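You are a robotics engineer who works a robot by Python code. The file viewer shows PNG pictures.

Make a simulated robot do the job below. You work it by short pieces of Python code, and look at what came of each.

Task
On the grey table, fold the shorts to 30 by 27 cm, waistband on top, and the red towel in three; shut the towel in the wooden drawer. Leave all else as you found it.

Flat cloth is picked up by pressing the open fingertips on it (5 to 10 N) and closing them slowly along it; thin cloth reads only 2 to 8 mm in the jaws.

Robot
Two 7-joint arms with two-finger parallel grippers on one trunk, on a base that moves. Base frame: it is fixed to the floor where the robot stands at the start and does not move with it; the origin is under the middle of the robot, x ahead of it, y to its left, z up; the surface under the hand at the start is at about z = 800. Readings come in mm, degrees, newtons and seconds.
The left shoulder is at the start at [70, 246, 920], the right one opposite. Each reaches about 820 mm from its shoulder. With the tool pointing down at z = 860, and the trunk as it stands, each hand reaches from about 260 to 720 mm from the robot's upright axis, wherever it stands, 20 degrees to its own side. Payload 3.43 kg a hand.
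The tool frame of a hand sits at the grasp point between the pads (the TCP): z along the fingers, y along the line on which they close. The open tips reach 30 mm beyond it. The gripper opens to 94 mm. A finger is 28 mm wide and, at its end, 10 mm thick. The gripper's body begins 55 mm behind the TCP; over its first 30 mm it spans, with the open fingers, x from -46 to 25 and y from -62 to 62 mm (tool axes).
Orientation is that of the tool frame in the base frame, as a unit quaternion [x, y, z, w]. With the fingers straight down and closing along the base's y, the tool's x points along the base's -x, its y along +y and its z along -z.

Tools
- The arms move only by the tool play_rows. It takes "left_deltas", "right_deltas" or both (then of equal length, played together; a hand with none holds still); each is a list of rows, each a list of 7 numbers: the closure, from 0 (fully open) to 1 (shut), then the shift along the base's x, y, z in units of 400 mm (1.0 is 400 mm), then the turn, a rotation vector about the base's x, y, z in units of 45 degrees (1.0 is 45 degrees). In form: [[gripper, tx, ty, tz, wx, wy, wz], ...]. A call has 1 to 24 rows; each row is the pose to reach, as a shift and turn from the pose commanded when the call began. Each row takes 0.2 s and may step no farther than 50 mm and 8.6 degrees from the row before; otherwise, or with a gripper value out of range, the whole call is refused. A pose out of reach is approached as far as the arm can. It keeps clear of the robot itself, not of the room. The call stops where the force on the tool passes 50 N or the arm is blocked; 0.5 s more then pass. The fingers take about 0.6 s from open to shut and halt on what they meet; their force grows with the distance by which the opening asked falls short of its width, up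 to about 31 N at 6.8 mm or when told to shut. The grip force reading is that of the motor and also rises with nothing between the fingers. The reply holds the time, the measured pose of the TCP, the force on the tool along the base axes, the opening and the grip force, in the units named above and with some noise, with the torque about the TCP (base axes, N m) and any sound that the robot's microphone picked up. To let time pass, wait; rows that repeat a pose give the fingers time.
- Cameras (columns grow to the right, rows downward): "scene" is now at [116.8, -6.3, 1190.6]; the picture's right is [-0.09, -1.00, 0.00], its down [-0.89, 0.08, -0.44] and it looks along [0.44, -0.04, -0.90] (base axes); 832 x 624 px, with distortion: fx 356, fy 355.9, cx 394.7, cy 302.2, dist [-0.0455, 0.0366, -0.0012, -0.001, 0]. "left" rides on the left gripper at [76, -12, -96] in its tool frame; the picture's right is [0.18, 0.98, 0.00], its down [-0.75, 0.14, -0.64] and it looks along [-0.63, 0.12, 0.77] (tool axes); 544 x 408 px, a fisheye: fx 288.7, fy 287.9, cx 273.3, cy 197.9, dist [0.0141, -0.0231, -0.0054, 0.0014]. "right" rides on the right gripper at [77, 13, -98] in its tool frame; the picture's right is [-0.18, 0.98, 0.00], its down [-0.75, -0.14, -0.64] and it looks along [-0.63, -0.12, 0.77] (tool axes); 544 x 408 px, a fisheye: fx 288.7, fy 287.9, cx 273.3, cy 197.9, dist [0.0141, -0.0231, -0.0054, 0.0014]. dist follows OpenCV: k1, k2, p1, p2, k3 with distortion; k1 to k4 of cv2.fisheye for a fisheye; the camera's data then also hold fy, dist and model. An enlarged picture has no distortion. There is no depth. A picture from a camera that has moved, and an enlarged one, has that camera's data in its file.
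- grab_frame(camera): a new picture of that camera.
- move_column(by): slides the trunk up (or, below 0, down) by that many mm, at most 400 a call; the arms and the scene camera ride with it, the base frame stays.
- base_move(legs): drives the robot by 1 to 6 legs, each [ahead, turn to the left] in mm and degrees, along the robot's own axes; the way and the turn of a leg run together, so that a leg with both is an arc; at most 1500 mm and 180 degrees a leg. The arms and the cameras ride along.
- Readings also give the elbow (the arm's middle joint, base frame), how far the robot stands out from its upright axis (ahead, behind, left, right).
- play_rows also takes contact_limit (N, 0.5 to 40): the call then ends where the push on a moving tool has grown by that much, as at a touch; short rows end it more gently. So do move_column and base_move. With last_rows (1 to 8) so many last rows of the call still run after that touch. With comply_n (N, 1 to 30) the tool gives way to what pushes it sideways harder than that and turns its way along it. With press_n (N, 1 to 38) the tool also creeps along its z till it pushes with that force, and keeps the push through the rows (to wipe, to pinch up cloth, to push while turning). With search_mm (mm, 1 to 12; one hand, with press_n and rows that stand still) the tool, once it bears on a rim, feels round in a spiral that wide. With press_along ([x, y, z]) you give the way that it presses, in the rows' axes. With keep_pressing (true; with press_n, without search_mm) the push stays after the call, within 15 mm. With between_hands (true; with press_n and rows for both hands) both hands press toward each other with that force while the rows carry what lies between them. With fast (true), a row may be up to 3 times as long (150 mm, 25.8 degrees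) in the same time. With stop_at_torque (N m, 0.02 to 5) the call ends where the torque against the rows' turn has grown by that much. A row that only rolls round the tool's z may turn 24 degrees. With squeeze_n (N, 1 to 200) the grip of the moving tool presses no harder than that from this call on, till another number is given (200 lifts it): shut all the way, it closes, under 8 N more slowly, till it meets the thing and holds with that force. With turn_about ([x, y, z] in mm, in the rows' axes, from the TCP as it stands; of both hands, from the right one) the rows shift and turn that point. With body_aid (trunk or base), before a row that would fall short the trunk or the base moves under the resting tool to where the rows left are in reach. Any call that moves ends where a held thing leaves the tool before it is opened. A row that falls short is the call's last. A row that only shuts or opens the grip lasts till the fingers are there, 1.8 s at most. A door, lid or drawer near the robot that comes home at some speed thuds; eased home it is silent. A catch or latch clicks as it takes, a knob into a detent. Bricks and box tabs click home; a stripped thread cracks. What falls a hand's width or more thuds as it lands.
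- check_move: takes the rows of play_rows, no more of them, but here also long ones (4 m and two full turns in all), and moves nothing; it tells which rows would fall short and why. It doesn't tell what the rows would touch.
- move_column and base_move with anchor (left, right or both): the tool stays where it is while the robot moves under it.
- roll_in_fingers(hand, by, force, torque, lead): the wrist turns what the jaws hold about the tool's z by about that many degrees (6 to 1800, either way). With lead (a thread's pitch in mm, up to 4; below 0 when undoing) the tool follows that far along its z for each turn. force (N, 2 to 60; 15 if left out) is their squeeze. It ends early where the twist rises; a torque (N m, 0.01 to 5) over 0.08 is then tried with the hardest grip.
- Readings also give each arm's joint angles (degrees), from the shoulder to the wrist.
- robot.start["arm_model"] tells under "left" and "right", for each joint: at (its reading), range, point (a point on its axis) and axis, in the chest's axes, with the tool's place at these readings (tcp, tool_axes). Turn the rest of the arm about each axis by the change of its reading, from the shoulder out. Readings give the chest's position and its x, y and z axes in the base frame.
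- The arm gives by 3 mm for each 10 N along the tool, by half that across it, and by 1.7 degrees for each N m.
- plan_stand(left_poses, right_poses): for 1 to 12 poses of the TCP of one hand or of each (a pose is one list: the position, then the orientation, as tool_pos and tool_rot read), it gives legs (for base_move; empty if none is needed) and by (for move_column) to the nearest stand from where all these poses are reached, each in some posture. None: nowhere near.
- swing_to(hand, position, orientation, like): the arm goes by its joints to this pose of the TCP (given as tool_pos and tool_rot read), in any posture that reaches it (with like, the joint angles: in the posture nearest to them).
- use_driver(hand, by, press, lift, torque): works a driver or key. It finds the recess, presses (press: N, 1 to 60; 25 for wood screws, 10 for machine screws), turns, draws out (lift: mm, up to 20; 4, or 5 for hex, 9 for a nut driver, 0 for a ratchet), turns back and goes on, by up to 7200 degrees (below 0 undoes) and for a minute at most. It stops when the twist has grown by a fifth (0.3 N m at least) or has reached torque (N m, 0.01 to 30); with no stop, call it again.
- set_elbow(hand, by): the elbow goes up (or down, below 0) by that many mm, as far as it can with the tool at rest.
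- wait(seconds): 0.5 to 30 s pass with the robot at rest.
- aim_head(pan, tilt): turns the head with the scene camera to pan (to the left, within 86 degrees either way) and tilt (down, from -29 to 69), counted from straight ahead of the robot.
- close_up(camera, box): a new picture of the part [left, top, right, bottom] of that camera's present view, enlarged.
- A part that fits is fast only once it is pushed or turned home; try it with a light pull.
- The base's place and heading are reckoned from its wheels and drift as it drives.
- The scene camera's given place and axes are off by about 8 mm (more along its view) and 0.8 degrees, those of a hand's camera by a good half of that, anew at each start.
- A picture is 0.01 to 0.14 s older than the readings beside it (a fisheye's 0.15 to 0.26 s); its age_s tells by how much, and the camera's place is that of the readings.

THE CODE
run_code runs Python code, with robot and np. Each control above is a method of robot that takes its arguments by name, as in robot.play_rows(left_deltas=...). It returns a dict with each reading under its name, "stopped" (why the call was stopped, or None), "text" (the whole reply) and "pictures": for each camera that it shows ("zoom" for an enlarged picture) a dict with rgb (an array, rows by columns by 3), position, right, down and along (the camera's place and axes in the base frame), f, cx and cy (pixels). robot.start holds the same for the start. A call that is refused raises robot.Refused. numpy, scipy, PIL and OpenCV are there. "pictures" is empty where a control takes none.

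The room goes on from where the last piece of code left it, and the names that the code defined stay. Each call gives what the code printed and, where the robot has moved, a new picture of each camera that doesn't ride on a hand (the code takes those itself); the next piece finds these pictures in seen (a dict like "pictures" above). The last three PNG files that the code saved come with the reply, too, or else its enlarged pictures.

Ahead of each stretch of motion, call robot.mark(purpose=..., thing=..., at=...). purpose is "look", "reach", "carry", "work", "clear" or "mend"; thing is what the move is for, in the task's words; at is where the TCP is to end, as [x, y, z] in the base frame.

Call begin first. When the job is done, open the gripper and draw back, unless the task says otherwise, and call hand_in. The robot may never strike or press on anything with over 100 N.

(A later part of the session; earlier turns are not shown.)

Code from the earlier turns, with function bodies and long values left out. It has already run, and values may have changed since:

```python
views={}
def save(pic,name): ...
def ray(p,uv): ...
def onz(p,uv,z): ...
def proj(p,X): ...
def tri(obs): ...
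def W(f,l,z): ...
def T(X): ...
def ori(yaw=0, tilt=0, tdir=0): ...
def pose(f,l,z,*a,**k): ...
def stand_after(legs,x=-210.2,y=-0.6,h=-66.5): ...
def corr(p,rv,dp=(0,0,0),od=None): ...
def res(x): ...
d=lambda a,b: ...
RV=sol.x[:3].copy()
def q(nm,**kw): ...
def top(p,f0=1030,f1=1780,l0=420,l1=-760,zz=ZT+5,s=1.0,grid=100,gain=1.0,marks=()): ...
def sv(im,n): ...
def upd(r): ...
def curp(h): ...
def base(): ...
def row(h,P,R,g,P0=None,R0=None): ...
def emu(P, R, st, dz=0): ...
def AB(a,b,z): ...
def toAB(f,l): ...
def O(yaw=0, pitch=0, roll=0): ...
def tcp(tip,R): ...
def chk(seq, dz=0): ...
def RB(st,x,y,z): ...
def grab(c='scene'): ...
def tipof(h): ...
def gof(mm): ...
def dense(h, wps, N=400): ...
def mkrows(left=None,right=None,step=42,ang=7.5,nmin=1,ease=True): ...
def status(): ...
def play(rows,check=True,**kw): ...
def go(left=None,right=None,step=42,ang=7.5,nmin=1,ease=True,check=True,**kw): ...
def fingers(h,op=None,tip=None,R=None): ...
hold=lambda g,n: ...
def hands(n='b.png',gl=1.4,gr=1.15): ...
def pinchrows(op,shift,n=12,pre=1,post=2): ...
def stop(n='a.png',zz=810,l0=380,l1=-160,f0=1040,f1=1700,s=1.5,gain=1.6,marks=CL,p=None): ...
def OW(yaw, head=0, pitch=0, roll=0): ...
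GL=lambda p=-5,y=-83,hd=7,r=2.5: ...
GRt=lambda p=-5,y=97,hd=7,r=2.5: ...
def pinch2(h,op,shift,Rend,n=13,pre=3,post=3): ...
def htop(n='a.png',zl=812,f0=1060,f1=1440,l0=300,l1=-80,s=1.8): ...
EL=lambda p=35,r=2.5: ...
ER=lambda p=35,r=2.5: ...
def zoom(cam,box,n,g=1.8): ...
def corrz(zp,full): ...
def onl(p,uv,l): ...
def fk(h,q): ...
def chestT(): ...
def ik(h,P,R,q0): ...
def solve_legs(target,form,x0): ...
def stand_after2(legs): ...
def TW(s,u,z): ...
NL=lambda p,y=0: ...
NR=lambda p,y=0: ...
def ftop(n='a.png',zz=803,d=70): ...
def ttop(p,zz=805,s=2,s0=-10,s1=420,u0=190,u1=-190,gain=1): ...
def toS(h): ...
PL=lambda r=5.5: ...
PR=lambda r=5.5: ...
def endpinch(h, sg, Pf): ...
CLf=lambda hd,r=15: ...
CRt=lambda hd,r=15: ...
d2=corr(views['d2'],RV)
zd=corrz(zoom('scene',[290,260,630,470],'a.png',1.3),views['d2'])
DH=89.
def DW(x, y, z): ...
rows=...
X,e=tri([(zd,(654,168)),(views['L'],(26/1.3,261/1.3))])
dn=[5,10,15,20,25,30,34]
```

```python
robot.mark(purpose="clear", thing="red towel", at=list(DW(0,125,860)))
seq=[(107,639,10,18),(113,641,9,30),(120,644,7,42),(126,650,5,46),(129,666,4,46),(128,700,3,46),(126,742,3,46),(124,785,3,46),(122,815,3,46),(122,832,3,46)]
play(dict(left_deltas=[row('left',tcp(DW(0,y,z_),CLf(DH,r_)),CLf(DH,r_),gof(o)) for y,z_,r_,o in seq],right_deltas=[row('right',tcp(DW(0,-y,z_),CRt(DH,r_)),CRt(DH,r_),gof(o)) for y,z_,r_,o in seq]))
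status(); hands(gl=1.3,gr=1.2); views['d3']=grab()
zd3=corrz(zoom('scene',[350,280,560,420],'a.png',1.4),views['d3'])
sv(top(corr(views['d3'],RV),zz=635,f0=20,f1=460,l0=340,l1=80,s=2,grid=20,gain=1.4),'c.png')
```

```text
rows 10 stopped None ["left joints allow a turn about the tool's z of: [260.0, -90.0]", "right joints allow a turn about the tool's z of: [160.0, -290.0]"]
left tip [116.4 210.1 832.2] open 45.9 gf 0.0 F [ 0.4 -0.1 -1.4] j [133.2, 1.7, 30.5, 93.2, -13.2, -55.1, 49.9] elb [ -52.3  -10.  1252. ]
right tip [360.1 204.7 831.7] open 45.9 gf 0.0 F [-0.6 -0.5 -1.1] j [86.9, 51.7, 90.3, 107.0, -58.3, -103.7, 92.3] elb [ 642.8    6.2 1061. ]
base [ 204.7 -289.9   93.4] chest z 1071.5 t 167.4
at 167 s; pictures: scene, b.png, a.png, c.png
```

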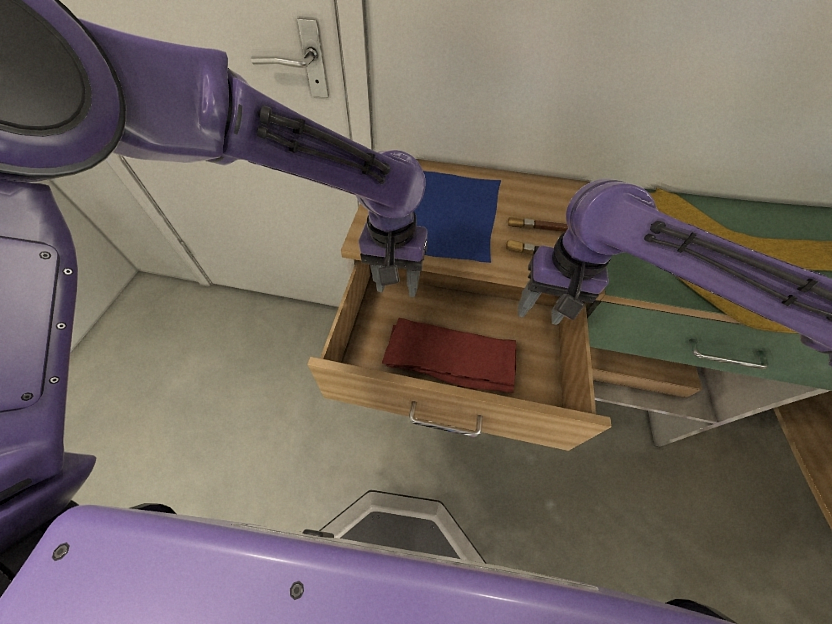

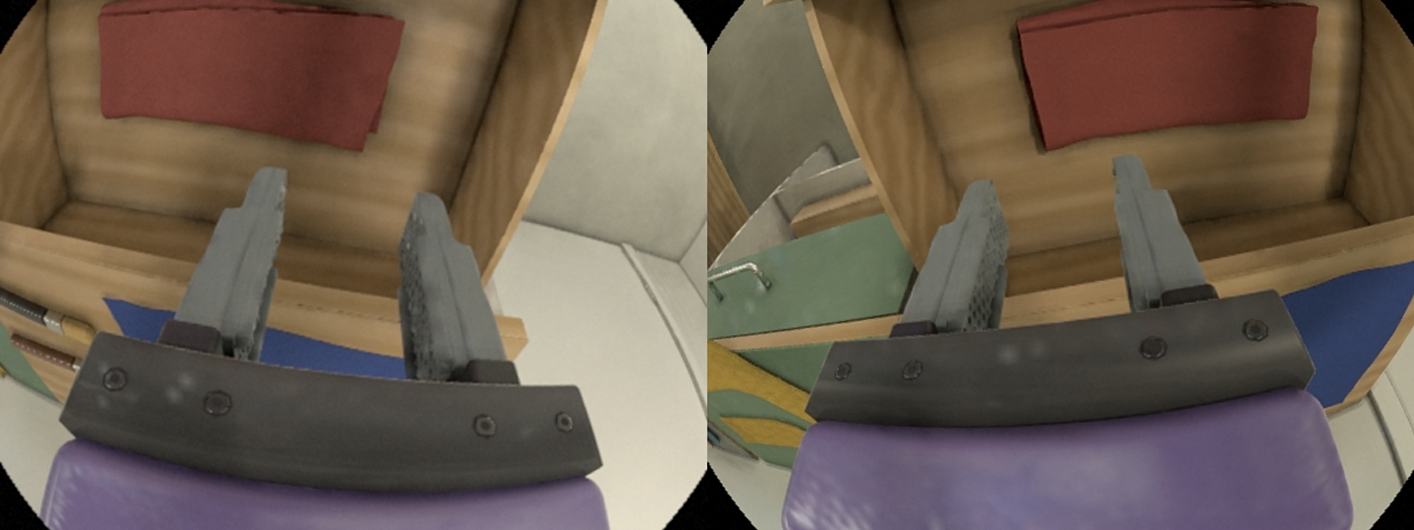

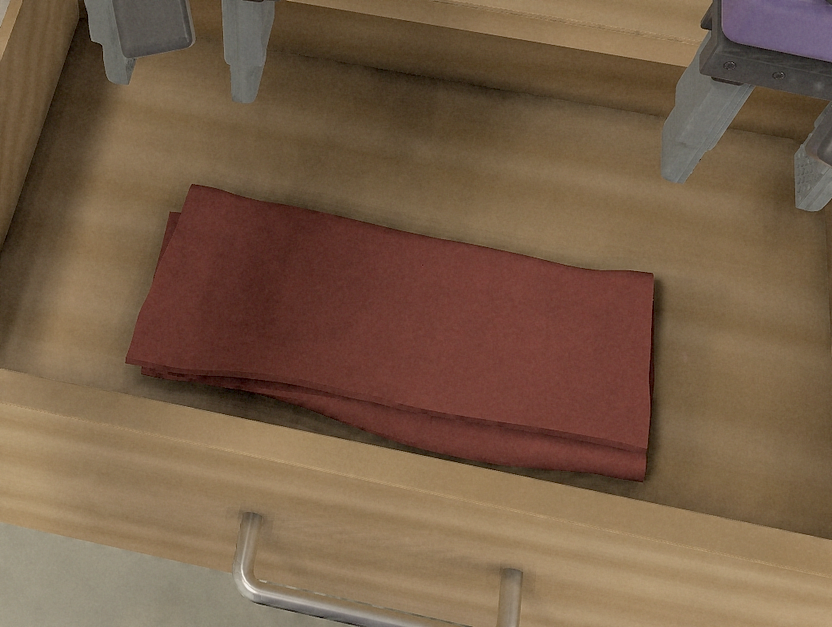

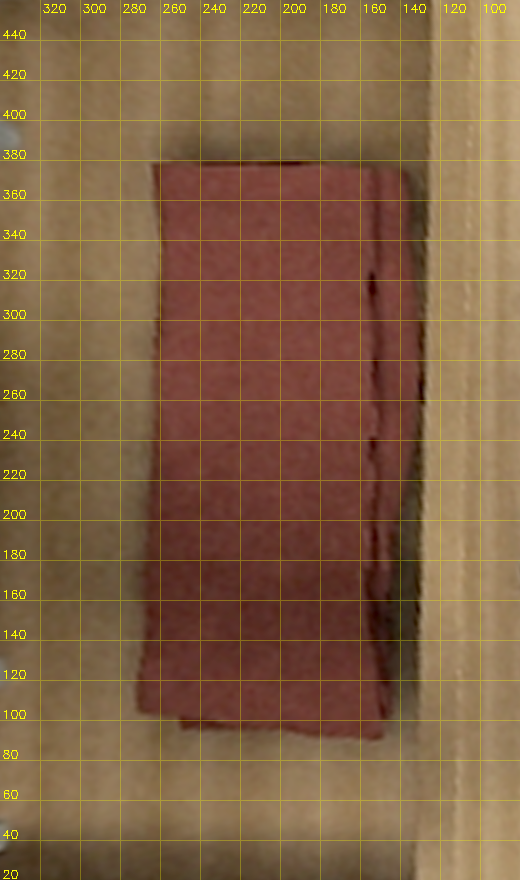

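```python
OP=OW(DH,DH,20,0)
robot.mark(purpose="reach", thing="wooden drawer", at=list(tcp(DW(-182,0,750),OP)))
go(right=[(DW(-120,-55,835),OW(DH,DH,10,0),30),(DW(-186,-10,805),OW(DH,DH,17,0),20),(DW(-184,0,750),OP,16)],
   left=[(DW(-30,150,870),CLf(DH,0),60),(DW(-60,180,890),CLf(DH,0),80),(DW(-70,195,895),CLf(DH,0),94)],step=36)
status()
robot.mark(purpose="work", thing="wooden drawer", at=list(tcp(DW(78,0,750),OP)))
xs=[-176,-168,-156,-138,-116,-92,-68,-44,-20,2,20,35,47,56]
r=play(dict(right_deltas=[row('right',tcp(DW(x,0,750),OP),OP,gof(16)) for x in xs]))
status()
r=play(dict(right_deltas=[row('right',tcp(DW(x,0,750),OP),OP,gof(16)) for x in (62,67,72,76,80,84,88,92)]),contact_limit=8)
status(); hands(gl=1.2,gr=1.2)
```

```text
rows 10 stopped None ["left joints allow a turn about the tool's z of: [300.0, -130.0]", "right joints allow a turn about the tool's z of: [20.0, -320.0]"]
left tip [ 41.  141.4 894.7] open 94.0 gf 0.0 F [ 0.7  0.2 -0.8] j [152.4, 13.3, 26.3, 114.0, -15.0, -57.9, 50.5] elb [-107.7  -87.3 1312. ]
right tip [235.1  24.4 750. ] open 15.5 gf 0.2 F [-1.4  1.7 -0.5] j [83.8, 27.3, 70.2, 136.4, -94.1, -107.1, 152.9] elb [ 538.4   64.7 1032. ]
base [ 204.7 -289.9   93.4] chest z 1071.5 t 169.9
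rows 14 stopped None ["right joints allow a turn about the tool's z of: [70.0, -270.0]"]
left tip [ 41.  141.2 894.8] open 94.0 gf 0.0 F [ 1.3 -0.3 -0.4] j [152.6, 13.4, 26.3, 113.9, -14.9, -58.2, 50.6] elb [-107.7  -87.3 1311. ]
right tip [238.9 263.  749.7] open 15.5 gf 0.0 F [-0.5 -1.6 -0.3] j [81.6, 28.0, 81.7, 95.8, -92.8, -88.1, 104.4] elb [ 541.2   63.5 1027. ]
base [ 204.7 -289.9   93.4] chest z 1070.1 t 173.3
rows 8 stopped stopped in row 8 (right hand): the force on the tool changed by as much as was asked; the commanded pose now lies on the row's line, as far along as the tool got ["right joints allow a turn about the tool's z of: [70.0, -270.0]", 'heard: thud', "stopped in row 8 (right hand): the force on the tool changed by as much as was asked; the commanded pose now lies on the row's line, as far along as the tool got"]
left tip [ 41.1 141.4 894.8] open 94.0 gf 0.0 F [ 0.6 -0.1 -0.3] j [152.6, 13.4, 26.3, 113.9, -14.9, -58.2, 50.6] elb [-107.7  -87.3 1311. ]
right tip [239.1 290.6 749.7] open 15.9 gf 0.2 F [-0.2 -1.4 -0.8] j [82.2, 25.8, 81.6, 89.2, -91.7, -85.4, 98.8] elb [ 529.8   67.3 1029. ]
base [ 204.7 -289.8   93.4] chest z 1070.1 t 175.6
at 176 s; pictures: scene, b.png
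```

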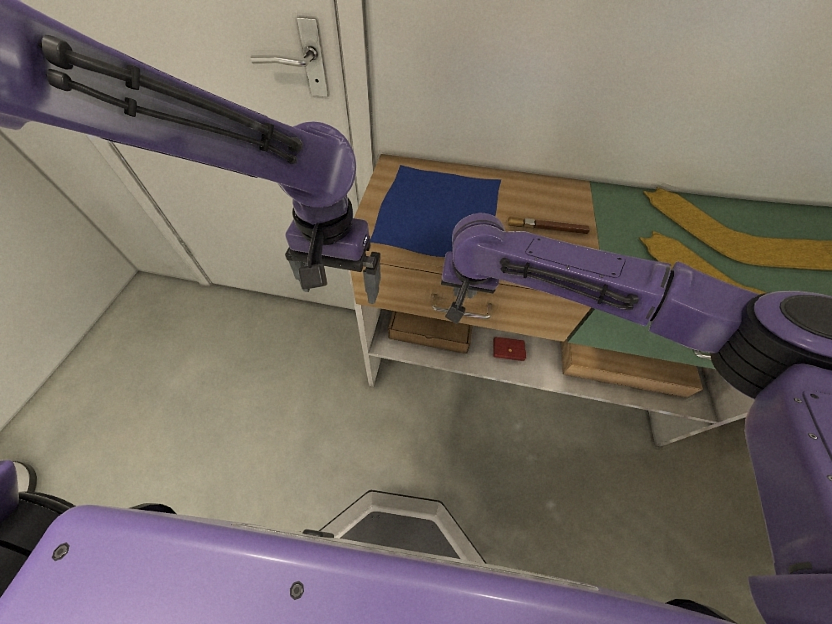

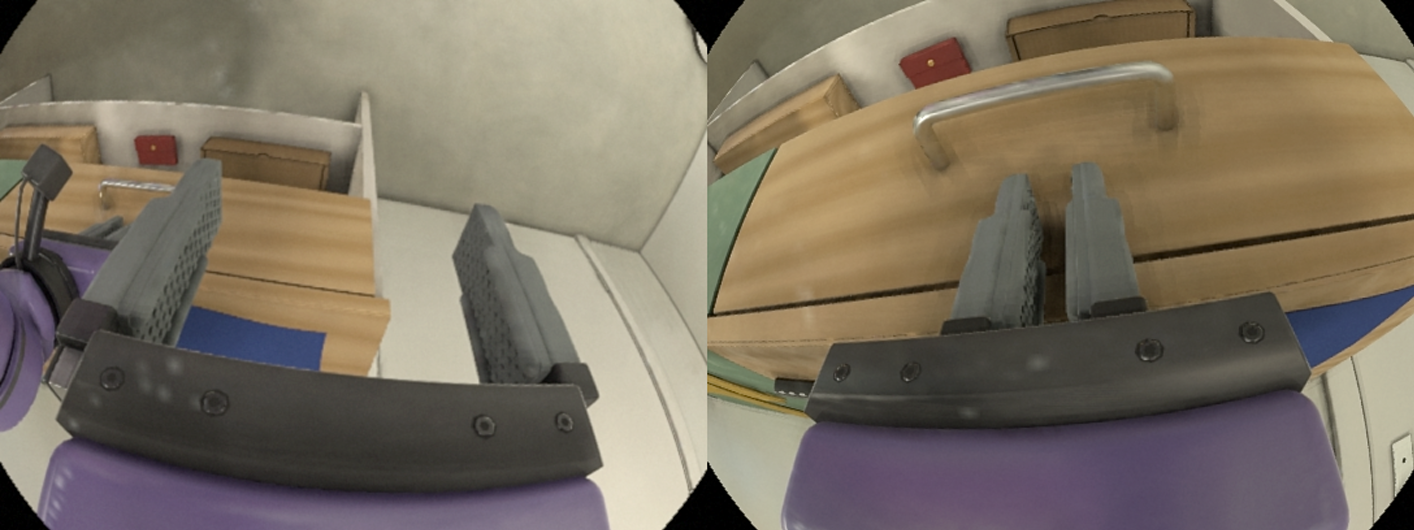

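```python
robot.mark(purpose="clear", thing="wooden drawer", at=list(DW(-70,-170,900)))
go(right=[(DW(25,-20,775),OW(DH,DH,15,0),40),(DW(-70,-170,870),OW(DH,DH,0,0),94)],step=42)
status(); views['e0']=grab()
ze=corrz(zoom('scene',[330,170,730,400],'a.png',1.2),views['e0'])
print(onl(ze,[(400,300)],300))
e0=corr(views['e0'],RV)
sv(np.hstack([top(corr(views['s'],RV),zz=803,f0=-80,f1=1040,l0=680,l1=250,s=.8,grid=100,gain=1.2),top(e0,zz=803,f0=-80,f1=1040,l0=680,l1=250,s=.8,grid=100,gain=1.2)]),'b.png')
```

```text
rows 8 stopped None ["right joints allow a turn about the tool's z of: [80.0, -300.0]"]
left tip [ 40.9 141.5 894.5] open 94.0 gf 0.0 F [ 0.7  0.2 -0.7] j [152.2, 13.2, 26.2, 114.0, -15.2, -57.7, 50.5] elb [-107.4  -86.5 1313. ]
right tip [406.7 135.4 870.2] open 94.0 gf 0.1 F [-0.6  0.2 -0.7] j [97.2, 65.8, 85.4, 124.7, -51.9, -108.7, 98.2] elb [ 689.6  -49.1 1089. ]
base [ 204.7 -289.9   93.4] chest z 1072.9 t 177.7
[[346.4 300.  810.1]]
at 178 s; pictures: scene, a.png, b.png
```

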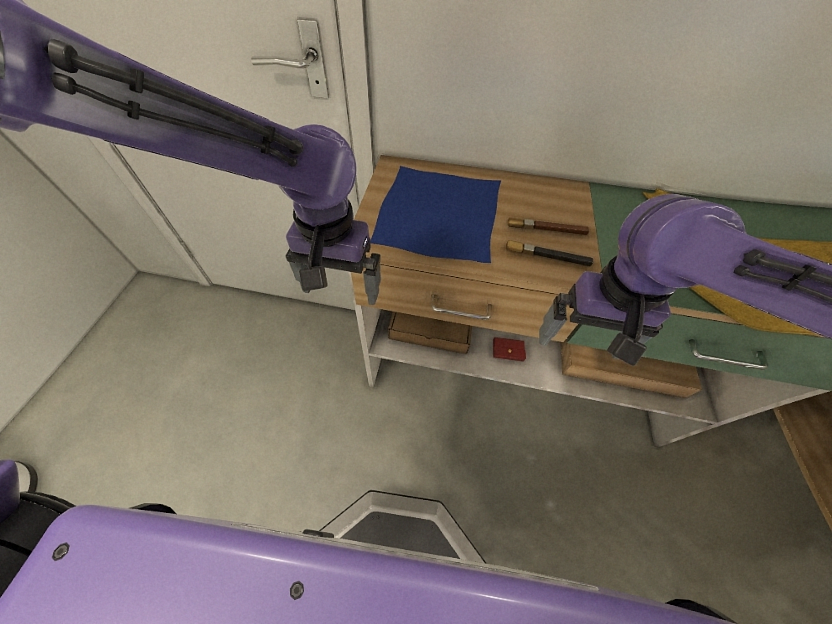

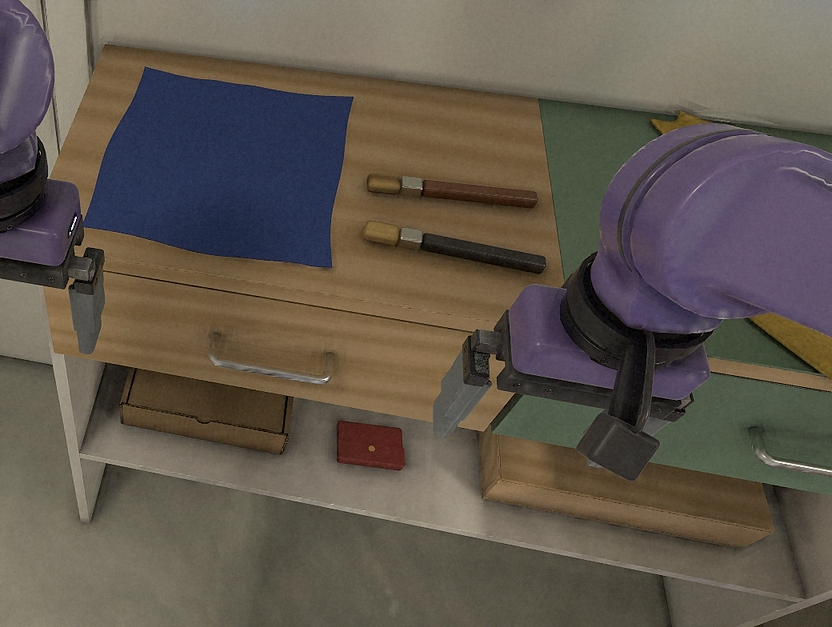

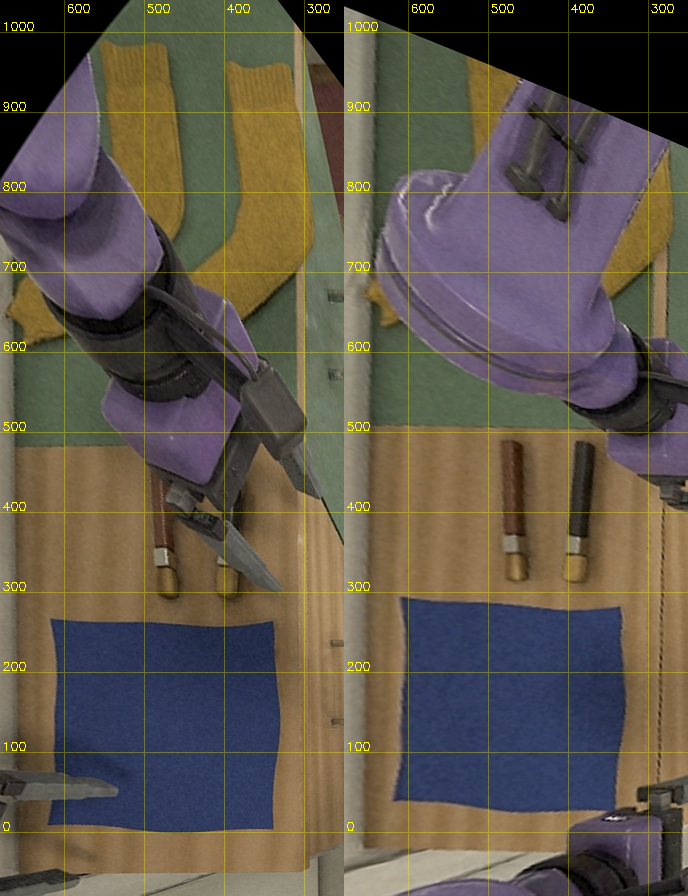

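Request:
hand_in()

```text
Handed in.
```

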